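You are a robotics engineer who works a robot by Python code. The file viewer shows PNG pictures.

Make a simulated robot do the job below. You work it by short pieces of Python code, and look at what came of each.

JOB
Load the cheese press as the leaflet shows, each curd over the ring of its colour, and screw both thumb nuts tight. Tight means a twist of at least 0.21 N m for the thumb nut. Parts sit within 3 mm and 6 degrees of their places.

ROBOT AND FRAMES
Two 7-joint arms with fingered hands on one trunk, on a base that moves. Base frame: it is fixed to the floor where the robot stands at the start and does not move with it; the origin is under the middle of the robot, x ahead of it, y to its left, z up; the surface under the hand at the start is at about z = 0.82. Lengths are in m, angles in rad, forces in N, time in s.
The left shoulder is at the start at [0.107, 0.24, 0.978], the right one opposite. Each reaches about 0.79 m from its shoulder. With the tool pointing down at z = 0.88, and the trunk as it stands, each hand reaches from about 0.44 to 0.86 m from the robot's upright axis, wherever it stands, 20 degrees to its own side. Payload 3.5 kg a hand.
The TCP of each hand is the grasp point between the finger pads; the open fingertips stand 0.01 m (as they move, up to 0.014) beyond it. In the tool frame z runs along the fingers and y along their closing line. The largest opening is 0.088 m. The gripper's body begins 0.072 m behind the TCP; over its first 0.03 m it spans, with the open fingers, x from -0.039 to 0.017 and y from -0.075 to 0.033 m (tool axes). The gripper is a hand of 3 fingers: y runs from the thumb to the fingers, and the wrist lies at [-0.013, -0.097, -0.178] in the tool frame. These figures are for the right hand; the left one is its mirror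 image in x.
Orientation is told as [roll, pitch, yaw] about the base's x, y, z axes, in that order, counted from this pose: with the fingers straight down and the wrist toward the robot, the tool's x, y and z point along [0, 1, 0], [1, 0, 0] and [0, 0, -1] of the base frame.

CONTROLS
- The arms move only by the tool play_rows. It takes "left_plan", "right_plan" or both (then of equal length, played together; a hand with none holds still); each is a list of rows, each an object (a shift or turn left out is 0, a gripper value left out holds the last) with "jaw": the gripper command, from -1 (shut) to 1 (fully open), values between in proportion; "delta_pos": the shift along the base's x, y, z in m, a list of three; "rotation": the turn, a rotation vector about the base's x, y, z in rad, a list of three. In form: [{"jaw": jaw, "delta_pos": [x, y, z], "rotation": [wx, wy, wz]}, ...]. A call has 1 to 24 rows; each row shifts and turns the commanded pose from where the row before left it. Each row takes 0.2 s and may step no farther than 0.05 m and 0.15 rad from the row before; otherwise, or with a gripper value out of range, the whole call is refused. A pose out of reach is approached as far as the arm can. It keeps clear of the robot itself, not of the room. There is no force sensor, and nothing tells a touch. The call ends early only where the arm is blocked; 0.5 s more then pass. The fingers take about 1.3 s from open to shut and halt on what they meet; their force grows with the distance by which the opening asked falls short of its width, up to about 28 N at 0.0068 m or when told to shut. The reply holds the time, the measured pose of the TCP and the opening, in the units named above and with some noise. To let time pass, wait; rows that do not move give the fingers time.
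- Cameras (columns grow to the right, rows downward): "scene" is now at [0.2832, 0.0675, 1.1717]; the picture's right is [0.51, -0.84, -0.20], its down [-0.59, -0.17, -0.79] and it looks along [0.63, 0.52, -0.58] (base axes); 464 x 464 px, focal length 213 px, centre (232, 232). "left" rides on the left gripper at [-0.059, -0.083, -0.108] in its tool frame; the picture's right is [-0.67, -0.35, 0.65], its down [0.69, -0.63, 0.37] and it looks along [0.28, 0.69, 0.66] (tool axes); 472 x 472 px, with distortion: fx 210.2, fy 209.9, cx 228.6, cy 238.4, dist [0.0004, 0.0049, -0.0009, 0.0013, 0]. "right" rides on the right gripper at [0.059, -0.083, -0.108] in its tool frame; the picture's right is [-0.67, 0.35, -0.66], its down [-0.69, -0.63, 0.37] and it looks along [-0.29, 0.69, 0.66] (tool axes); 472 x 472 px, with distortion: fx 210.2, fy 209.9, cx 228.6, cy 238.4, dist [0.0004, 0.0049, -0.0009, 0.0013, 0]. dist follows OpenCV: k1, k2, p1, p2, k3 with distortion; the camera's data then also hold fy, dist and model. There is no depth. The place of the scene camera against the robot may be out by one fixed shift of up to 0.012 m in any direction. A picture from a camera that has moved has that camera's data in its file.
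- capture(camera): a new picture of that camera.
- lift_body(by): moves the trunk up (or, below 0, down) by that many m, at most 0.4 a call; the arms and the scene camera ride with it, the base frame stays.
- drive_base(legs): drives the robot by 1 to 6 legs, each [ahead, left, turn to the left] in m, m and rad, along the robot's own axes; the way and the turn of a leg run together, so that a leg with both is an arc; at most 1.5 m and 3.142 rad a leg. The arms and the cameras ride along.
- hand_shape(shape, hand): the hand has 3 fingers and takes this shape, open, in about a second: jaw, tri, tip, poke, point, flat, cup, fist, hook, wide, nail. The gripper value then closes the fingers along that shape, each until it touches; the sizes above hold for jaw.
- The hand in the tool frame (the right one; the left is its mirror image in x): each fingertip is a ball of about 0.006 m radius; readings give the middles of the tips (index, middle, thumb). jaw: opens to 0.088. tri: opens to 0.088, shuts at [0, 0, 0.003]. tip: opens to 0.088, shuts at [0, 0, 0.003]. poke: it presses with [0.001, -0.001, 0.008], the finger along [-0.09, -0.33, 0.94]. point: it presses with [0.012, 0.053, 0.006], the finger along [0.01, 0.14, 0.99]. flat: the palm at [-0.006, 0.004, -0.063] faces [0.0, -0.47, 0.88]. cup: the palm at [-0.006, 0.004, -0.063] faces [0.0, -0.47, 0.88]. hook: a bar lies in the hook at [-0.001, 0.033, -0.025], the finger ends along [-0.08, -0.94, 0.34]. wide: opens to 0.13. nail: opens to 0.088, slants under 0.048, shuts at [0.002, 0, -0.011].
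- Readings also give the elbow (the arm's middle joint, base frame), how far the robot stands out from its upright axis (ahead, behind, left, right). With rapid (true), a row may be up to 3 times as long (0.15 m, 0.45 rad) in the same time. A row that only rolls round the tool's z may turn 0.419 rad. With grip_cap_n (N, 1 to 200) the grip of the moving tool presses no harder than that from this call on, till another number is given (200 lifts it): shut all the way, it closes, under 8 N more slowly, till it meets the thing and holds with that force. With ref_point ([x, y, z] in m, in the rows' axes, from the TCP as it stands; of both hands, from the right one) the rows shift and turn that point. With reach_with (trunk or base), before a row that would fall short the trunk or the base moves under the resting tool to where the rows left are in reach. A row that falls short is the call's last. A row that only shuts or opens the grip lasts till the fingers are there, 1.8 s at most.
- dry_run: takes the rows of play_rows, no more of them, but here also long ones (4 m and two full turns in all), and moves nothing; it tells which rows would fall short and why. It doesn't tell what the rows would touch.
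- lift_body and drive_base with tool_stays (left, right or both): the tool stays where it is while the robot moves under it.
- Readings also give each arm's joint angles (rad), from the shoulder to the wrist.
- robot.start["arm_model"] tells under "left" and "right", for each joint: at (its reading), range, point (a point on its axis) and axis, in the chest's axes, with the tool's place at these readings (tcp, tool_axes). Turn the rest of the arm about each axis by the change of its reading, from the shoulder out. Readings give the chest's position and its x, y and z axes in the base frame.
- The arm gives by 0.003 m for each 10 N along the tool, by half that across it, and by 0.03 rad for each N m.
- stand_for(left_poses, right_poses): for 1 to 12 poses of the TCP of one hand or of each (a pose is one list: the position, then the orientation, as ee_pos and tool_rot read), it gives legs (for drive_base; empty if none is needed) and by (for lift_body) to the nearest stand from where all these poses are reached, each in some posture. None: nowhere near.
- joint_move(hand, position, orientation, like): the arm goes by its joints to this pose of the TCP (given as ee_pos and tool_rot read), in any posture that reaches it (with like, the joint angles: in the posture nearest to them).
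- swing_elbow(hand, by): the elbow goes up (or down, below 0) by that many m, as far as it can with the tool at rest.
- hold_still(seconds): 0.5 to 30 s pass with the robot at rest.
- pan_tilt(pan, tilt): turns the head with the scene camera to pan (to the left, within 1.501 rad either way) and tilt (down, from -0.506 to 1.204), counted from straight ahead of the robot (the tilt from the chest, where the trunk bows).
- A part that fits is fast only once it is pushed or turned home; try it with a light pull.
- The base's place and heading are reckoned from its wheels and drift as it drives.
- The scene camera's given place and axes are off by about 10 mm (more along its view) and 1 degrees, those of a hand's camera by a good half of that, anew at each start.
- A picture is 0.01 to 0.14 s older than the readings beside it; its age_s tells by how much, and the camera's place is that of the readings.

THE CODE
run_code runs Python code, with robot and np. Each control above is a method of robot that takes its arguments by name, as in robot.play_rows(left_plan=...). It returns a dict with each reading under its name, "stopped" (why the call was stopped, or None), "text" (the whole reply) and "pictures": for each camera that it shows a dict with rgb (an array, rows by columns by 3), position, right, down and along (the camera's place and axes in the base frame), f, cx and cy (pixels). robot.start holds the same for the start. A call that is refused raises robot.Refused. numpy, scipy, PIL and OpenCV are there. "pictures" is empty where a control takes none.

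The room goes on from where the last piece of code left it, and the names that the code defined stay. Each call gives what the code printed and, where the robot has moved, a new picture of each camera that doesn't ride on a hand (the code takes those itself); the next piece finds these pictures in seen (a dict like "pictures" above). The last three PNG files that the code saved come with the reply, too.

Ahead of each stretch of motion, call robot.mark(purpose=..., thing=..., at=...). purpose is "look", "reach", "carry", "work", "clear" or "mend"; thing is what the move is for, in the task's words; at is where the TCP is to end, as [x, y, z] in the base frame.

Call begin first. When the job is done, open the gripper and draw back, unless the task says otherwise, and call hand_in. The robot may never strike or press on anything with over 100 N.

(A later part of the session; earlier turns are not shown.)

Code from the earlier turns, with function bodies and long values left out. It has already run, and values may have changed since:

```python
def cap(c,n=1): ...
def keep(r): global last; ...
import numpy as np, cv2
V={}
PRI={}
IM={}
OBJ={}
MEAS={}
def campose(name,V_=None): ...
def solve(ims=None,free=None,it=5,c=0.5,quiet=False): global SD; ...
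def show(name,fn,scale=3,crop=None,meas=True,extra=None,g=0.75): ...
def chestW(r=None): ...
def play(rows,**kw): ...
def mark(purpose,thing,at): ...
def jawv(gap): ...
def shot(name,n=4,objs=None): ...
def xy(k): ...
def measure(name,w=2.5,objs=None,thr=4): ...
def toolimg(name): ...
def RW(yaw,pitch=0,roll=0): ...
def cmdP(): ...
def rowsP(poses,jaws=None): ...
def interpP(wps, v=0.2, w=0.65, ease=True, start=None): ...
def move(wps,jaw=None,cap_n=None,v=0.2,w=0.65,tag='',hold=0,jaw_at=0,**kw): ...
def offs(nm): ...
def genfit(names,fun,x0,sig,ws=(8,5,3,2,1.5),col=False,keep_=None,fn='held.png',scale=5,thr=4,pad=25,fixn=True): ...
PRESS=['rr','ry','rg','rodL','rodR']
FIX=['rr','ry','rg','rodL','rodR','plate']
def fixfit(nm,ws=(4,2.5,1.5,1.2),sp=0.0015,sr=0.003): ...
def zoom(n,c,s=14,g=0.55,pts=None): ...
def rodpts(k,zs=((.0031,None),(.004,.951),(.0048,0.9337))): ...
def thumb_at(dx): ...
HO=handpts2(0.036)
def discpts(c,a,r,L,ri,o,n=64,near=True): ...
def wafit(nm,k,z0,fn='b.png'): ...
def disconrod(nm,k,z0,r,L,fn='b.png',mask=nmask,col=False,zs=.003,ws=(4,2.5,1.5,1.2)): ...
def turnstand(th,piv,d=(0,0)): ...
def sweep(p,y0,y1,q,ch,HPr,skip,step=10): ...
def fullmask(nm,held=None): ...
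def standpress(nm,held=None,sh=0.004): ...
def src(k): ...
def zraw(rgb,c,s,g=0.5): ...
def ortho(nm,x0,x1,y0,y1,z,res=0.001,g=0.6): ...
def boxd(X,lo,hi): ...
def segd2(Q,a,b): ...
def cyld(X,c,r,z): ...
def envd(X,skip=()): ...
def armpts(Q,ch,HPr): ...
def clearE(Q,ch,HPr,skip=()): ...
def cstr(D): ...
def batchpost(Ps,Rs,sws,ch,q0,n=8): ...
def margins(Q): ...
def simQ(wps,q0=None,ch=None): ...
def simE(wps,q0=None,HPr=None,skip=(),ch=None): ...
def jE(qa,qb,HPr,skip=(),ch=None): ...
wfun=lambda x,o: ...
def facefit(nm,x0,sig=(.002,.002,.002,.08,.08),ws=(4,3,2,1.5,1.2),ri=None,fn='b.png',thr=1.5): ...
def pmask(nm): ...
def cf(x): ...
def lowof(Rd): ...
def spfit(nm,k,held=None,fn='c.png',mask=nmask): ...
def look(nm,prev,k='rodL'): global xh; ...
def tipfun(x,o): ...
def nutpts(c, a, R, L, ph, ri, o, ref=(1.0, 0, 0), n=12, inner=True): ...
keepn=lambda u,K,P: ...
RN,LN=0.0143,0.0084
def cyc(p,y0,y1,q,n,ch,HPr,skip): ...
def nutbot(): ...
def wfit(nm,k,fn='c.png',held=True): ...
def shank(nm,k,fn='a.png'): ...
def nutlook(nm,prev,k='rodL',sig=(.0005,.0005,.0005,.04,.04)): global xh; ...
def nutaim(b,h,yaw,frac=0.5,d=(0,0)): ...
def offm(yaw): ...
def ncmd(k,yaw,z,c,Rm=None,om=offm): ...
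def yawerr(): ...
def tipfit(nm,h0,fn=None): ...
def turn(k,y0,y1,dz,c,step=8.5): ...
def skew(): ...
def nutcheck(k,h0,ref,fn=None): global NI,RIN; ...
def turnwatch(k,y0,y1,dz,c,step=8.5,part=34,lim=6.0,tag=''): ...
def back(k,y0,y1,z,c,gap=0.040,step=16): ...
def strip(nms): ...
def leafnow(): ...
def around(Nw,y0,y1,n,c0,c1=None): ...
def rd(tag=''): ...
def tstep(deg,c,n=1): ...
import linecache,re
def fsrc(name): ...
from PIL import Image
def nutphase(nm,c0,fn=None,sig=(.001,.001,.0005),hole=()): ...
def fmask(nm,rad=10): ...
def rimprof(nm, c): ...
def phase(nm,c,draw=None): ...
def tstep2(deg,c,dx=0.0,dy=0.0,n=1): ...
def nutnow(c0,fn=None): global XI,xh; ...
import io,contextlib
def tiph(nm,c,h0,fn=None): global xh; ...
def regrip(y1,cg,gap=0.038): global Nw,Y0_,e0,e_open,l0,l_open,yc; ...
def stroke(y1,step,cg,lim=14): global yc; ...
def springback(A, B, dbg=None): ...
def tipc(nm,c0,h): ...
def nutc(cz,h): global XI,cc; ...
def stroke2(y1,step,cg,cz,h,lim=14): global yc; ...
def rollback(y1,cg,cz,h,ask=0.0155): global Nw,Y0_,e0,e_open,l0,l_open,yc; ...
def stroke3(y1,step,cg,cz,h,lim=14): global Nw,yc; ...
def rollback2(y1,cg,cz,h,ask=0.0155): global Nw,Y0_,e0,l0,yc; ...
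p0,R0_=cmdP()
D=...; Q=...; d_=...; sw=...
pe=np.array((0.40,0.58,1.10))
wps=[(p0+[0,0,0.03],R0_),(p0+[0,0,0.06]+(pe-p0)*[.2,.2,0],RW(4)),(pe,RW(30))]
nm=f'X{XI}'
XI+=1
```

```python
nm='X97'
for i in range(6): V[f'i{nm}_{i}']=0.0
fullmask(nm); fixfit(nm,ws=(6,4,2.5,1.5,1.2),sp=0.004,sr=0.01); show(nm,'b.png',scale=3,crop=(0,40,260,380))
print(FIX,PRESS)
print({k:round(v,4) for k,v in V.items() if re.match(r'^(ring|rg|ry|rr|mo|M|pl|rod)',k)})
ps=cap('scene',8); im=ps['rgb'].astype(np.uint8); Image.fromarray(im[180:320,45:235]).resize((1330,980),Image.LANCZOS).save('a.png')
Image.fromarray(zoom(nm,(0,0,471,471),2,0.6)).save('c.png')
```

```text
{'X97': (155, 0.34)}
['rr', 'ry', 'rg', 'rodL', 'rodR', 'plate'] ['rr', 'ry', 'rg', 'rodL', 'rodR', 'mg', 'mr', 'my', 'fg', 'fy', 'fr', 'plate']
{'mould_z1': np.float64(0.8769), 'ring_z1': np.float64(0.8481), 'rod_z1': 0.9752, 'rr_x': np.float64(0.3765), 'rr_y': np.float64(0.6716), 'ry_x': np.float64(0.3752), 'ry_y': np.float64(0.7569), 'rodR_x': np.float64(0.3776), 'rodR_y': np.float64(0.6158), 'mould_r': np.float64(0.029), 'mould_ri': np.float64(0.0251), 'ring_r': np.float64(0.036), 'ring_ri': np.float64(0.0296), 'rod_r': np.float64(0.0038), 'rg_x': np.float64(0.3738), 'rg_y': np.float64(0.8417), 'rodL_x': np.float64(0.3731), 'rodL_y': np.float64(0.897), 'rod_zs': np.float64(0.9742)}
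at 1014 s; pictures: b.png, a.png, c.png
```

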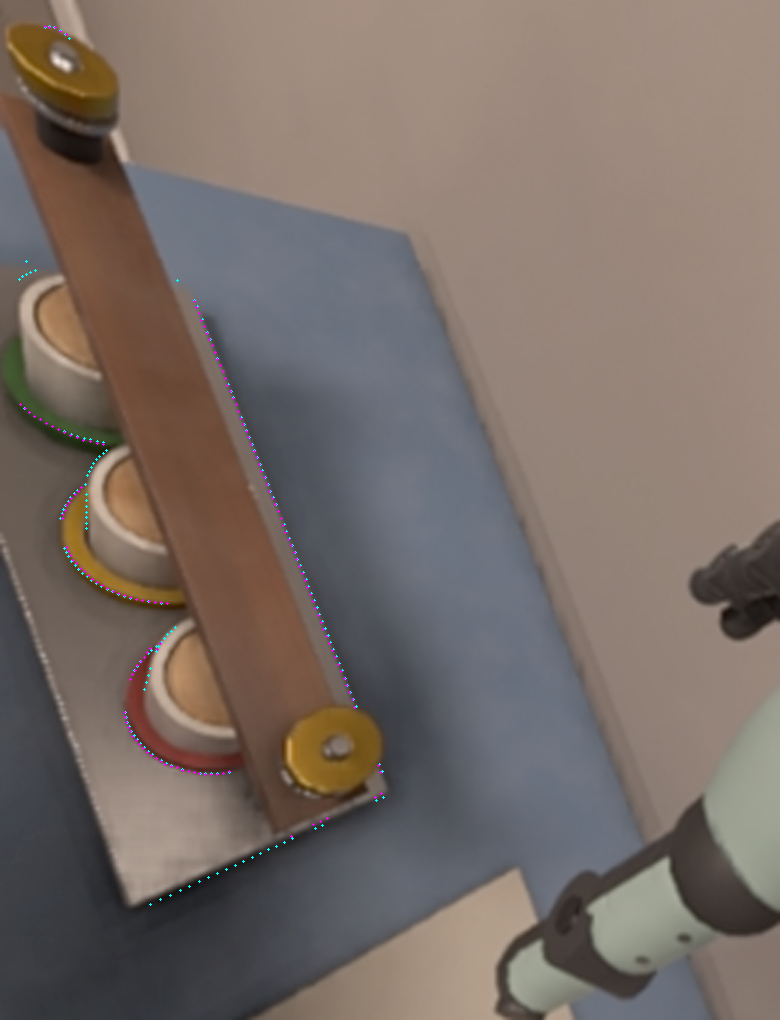

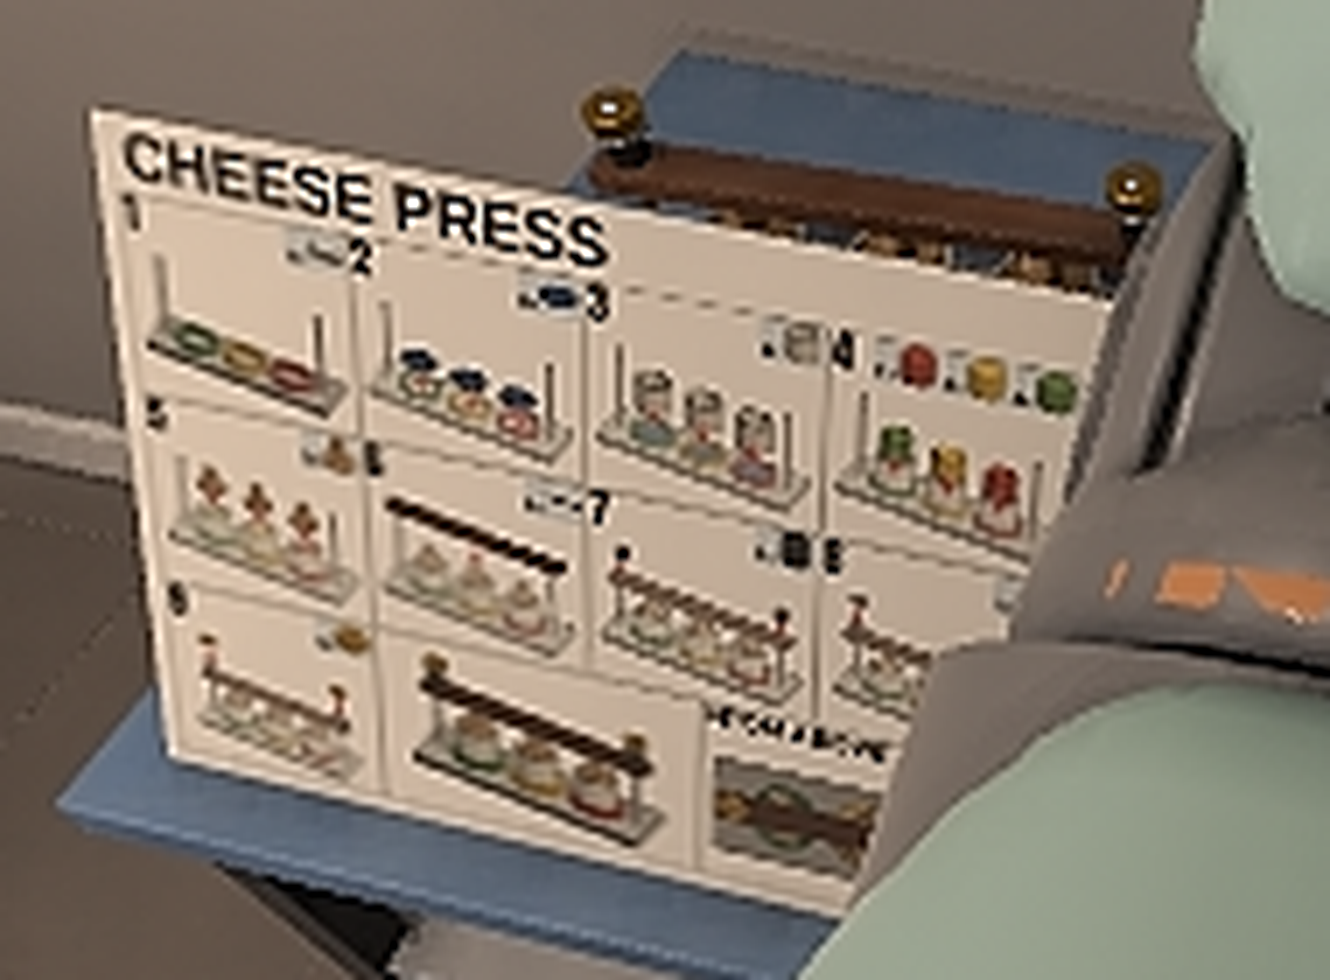

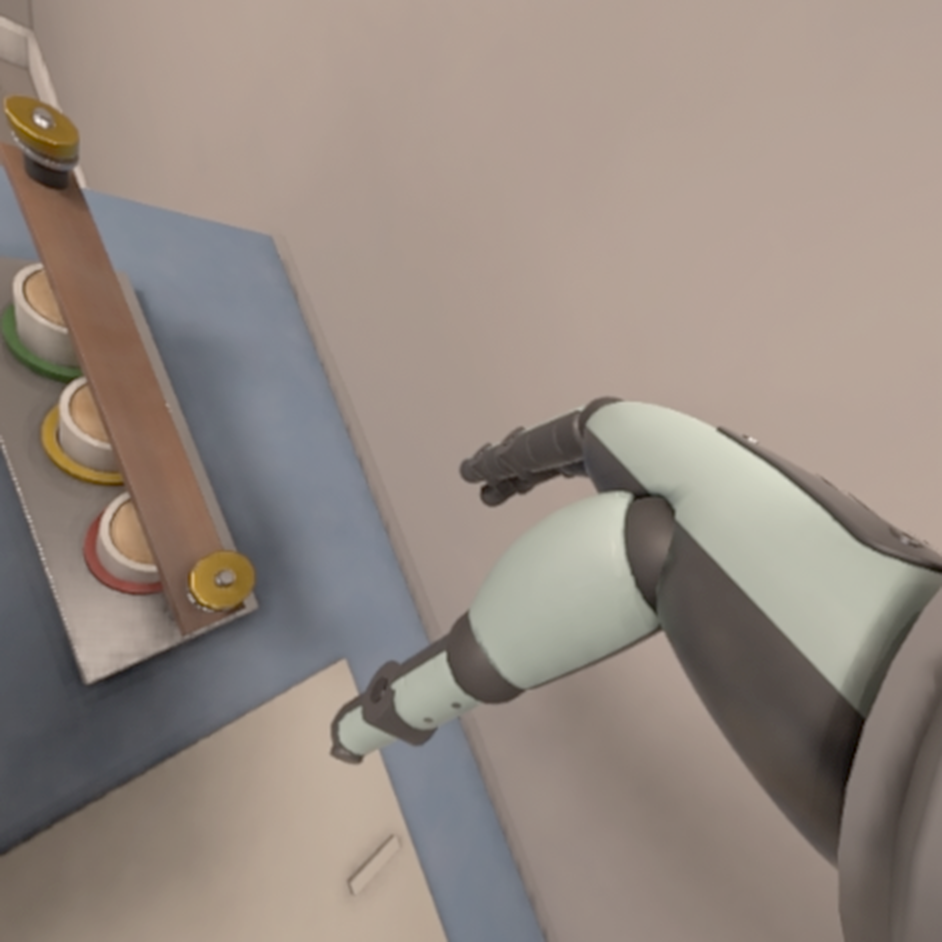

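```python
nm='X97'; fullmask(nm); an=np.linspace(0,2*np.pi,73)[:-1]; o_=campose(nm)[0]
for k in ('rr','ry','rg'):
    c0=np.r_[xy(k),V['mould_z1']]; E=np.c_[np.cos(an),np.sin(an),0*an]; Tn=np.c_[-np.sin(an),np.cos(an),0*an]
    f=lambda x,o:(np.vstack([c0+x+V['mould_r']*E,c0+x+V['mould_ri']*E]),np.vstack([Tn,Tn]),np.array(['t']*144))
    with contextlib.redirect_stdout(io.StringIO()): x=genfit([nm],f,[0,0,0],[.002,.002,.001],ws=(2,1.5,1.2),fn=f'm{k}.png',thr=2,col=True,pad=10)
    print(k,'rim off its place, mm',(x*1000).round(1))
IM[nm]['mask']=None
for k in ('rodR','rodL'):
    c0=np.r_[xy(k),0.9675]
    with contextlib.redirect_stdout(io.StringIO()): x=genfit([nm],lambda x,o:discpts(c0+x,np.array([0,0,1.]),RN,LN,None,o),[0,0,0],[.001,.001,.002],ws=(3,2,1.5,1.2),fn=None,thr=2,col=True)
    print(k,'nut off, mm',(x*1000).round(1))
```

```text
rr rim off its place, mm [-1.6  0.6 -0. ]
ry rim off its place, mm [0.6 1.4 0.2]
rg rim off its place, mm [2.  1.8 0.4]
rodR nut off, mm [-0.1  3.4 -0.3]
rodL nut off, mm [0.2 0.4 2. ]
at 1014 s; pictures: mrr.png, mry.png, mrg.png
```

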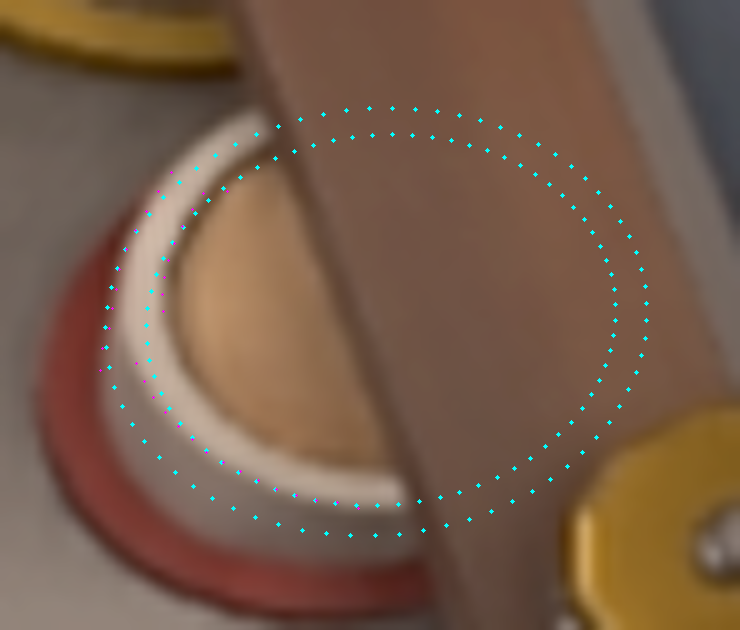

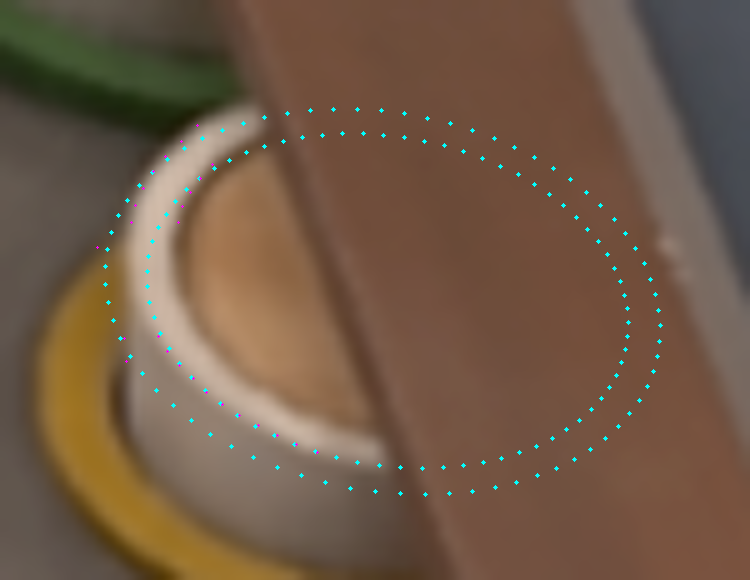

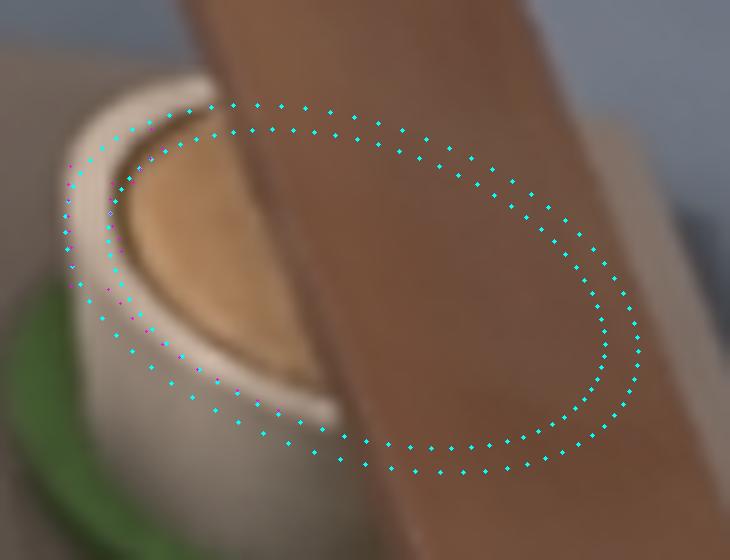

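```python
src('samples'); print({k:round(float(v),4) for k,v in V.items() if re.match(r'^(mg|mr|my|fg|fy|fr|mould|foll|mat)',k)})
for n_ in ('X97','X22'): print(n_,offs(n_) if n_=='X97' else '')
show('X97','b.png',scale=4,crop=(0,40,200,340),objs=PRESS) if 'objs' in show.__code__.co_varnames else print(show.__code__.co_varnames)
```

```text
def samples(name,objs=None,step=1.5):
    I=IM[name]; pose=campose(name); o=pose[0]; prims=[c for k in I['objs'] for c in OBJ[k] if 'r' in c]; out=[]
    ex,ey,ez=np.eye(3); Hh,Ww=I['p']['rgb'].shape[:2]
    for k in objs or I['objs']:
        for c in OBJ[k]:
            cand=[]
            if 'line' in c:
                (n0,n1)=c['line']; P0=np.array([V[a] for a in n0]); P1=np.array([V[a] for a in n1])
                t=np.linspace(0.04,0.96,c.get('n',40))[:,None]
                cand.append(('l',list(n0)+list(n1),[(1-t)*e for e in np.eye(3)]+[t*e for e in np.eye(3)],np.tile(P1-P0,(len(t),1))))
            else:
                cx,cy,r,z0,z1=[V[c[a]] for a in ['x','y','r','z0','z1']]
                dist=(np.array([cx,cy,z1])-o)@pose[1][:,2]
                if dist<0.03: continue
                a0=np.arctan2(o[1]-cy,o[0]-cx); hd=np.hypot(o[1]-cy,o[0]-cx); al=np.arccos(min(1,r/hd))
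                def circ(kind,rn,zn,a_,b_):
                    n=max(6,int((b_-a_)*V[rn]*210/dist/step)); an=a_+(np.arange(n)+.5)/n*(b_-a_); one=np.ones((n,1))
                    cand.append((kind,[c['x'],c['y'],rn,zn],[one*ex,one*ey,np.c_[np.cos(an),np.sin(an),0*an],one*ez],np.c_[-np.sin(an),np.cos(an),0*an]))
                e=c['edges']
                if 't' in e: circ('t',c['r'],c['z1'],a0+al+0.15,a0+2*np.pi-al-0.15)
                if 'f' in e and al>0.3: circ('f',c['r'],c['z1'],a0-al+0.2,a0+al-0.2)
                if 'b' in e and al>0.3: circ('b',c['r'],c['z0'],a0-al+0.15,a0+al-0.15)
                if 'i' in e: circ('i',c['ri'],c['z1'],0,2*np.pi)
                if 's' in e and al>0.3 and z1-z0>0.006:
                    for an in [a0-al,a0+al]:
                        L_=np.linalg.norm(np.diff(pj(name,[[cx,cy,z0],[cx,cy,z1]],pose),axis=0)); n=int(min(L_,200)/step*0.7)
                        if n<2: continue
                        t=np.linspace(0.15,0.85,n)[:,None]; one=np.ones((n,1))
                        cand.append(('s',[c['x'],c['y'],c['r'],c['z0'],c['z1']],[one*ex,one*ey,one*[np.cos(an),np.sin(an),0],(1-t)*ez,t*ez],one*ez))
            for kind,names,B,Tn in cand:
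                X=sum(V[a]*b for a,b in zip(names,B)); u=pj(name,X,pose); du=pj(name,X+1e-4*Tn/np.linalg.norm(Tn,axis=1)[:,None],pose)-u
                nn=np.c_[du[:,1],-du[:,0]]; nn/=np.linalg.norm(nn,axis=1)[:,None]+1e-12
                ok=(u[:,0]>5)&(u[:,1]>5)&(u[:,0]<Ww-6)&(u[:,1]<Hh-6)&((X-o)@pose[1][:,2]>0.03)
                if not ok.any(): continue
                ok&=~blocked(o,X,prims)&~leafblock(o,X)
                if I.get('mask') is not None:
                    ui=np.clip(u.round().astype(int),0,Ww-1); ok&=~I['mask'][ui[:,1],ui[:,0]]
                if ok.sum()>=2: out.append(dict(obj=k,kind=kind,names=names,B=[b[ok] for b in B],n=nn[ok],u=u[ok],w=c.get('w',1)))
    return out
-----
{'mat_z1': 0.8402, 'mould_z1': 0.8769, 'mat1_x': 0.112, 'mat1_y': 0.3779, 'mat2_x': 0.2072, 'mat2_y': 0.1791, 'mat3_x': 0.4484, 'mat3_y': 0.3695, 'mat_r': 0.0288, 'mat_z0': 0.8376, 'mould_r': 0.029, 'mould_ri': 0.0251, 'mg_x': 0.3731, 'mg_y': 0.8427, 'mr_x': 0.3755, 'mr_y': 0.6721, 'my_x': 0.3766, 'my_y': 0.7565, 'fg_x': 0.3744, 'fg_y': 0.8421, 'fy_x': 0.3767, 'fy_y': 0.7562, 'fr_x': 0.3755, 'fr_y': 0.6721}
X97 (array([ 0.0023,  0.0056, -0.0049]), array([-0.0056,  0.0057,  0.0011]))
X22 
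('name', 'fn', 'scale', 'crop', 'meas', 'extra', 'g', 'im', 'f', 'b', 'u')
at 1014 s; pictures: none, as the robot has not moved
```

```python
print(OBJ['mg'],OBJ['fg'],OBJ['rg'])
print({k:round(float(V[k]),4) for o in ('mg','fg','rg') for c in OBJ[o] for k in [c.get('z0'),c.get('z1'),c.get('r')] if k})
def posefit(nm,x0=np.zeros(6)):
    pt,Rt=toolimg(nm); an=np.linspace(0,2*np.pi,61)[:-1]
    for i in range(6): V[f'i{nm}_{i}']=0.0; PRI[f'i{nm}_{i}']=(0.0,0.002 if i<3 else 0.006)
    for w in (5,3,2,1.5,1.2):
        fullmask(nm); MEAS[nm]=[]; measure(nm,w,objs=['rr','ry','rg','plate']+(['mr','my','mg'] if w<4 else [])); solve(ims=[nm],free=lambda a_:a_.startswith('i'+nm+'_'),it=3,c=max(.4,w/4),quiet=w!=1.2)
    print(nm,offs(nm)[0].round(4) if nm=='X97' else '')
for n_,fn,cr in (('X97','a.png',(0,100,160,320)),('X22','b.png',(0,60,240,370)),('X61','c.png',(90,250,340,471))):
    posefit(n_); show(n_,fn,scale=4,crop=cr,extra=np.vstack([rodpts(k,((.0144,.9717),)) for k in ('rodR','rodL')]))
```

```text
[{'x': 'mg_x', 'y': 'mg_y', 'r': 'mould_r', 'z0': 'pm_z0', 'z1': 'pm_z1', 'ri': 'mould_ri', 'edges': 'ts'}] [{'x': 'fg_x', 'y': 'fg_y', 'r': 'fol_r', 'z0': 'pk_z0', 'z1': 'pk_z1', 'ri': None, 'edges': 't'}] [{'x': 'rg_x', 'y': 'rg_y', 'r': 'ring_r', 'z0': 'base_z', 'z1': 'ring_z1', 'ri': 'ring_ri', 'edges': 'tf'}]
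{'pm_z0': 0.8416, 'pm_z1': 0.8889, 'mould_r': 0.029, 'pk_z0': 0.8885, 'pk_z1': 0.9215, 'fol_r': 0.0098, 'base_z': 0.8359, 'ring_z1': 0.8481, 'ring_r': 0.036}
{'X97': (205, 0.29)}
X97 [0.0009 0.0023 0.0013]
{'X22': (266, 0.15)}
X22 
{'X61': (215, 0.17)}
X61
at 1014 s; pictures: a.png, b.png, c.png
```

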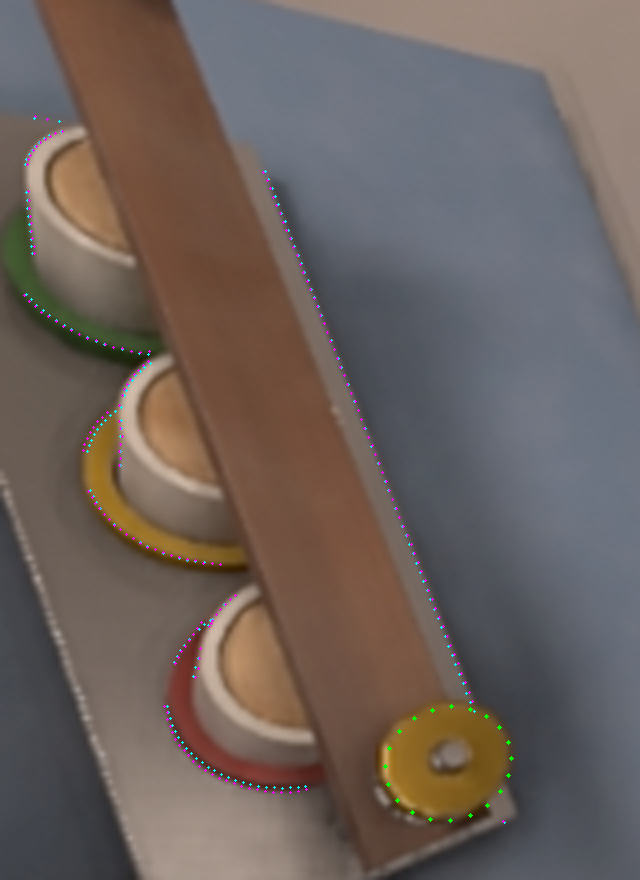

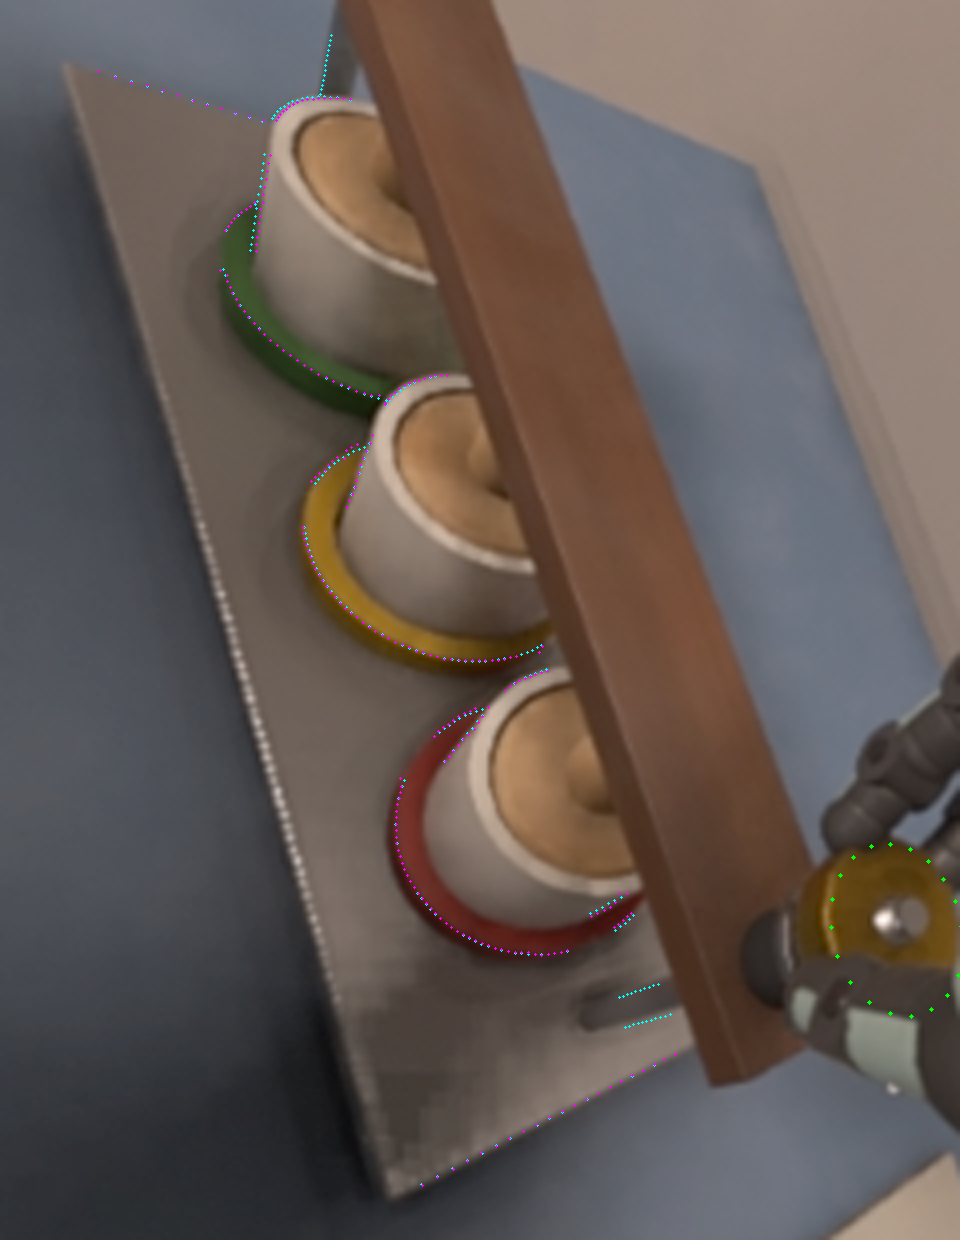

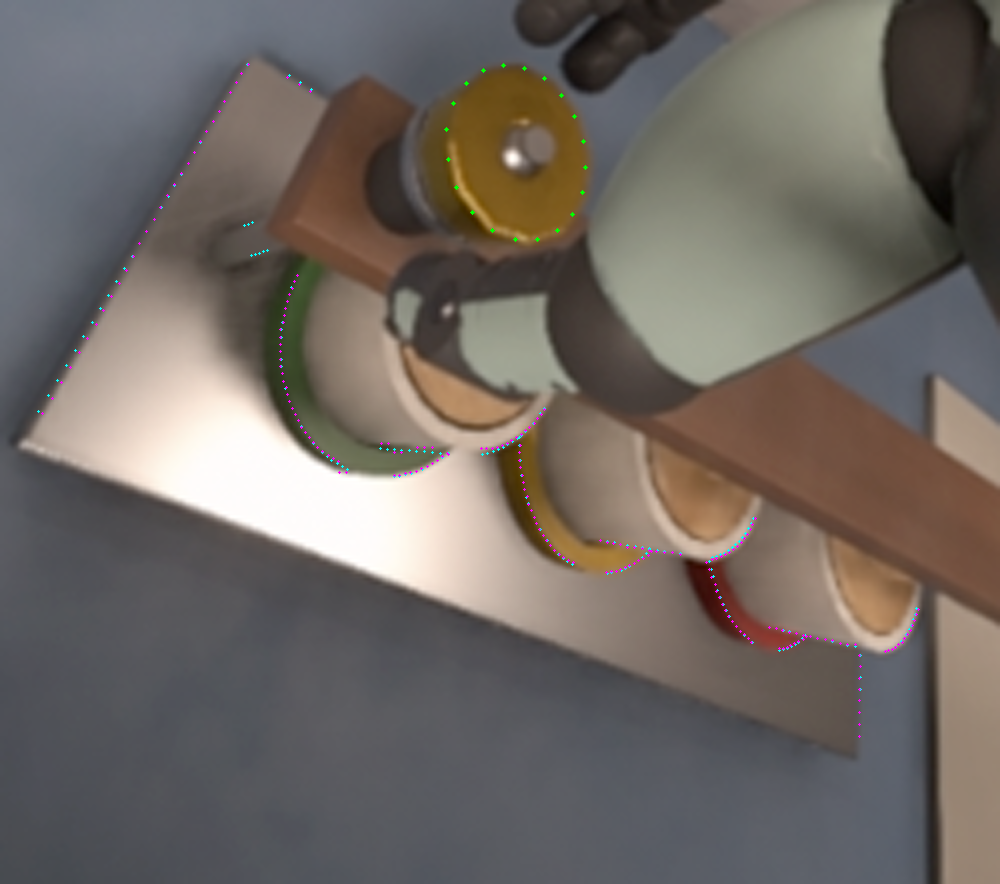

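Request:
hand_in()

```text
Handed in.
```

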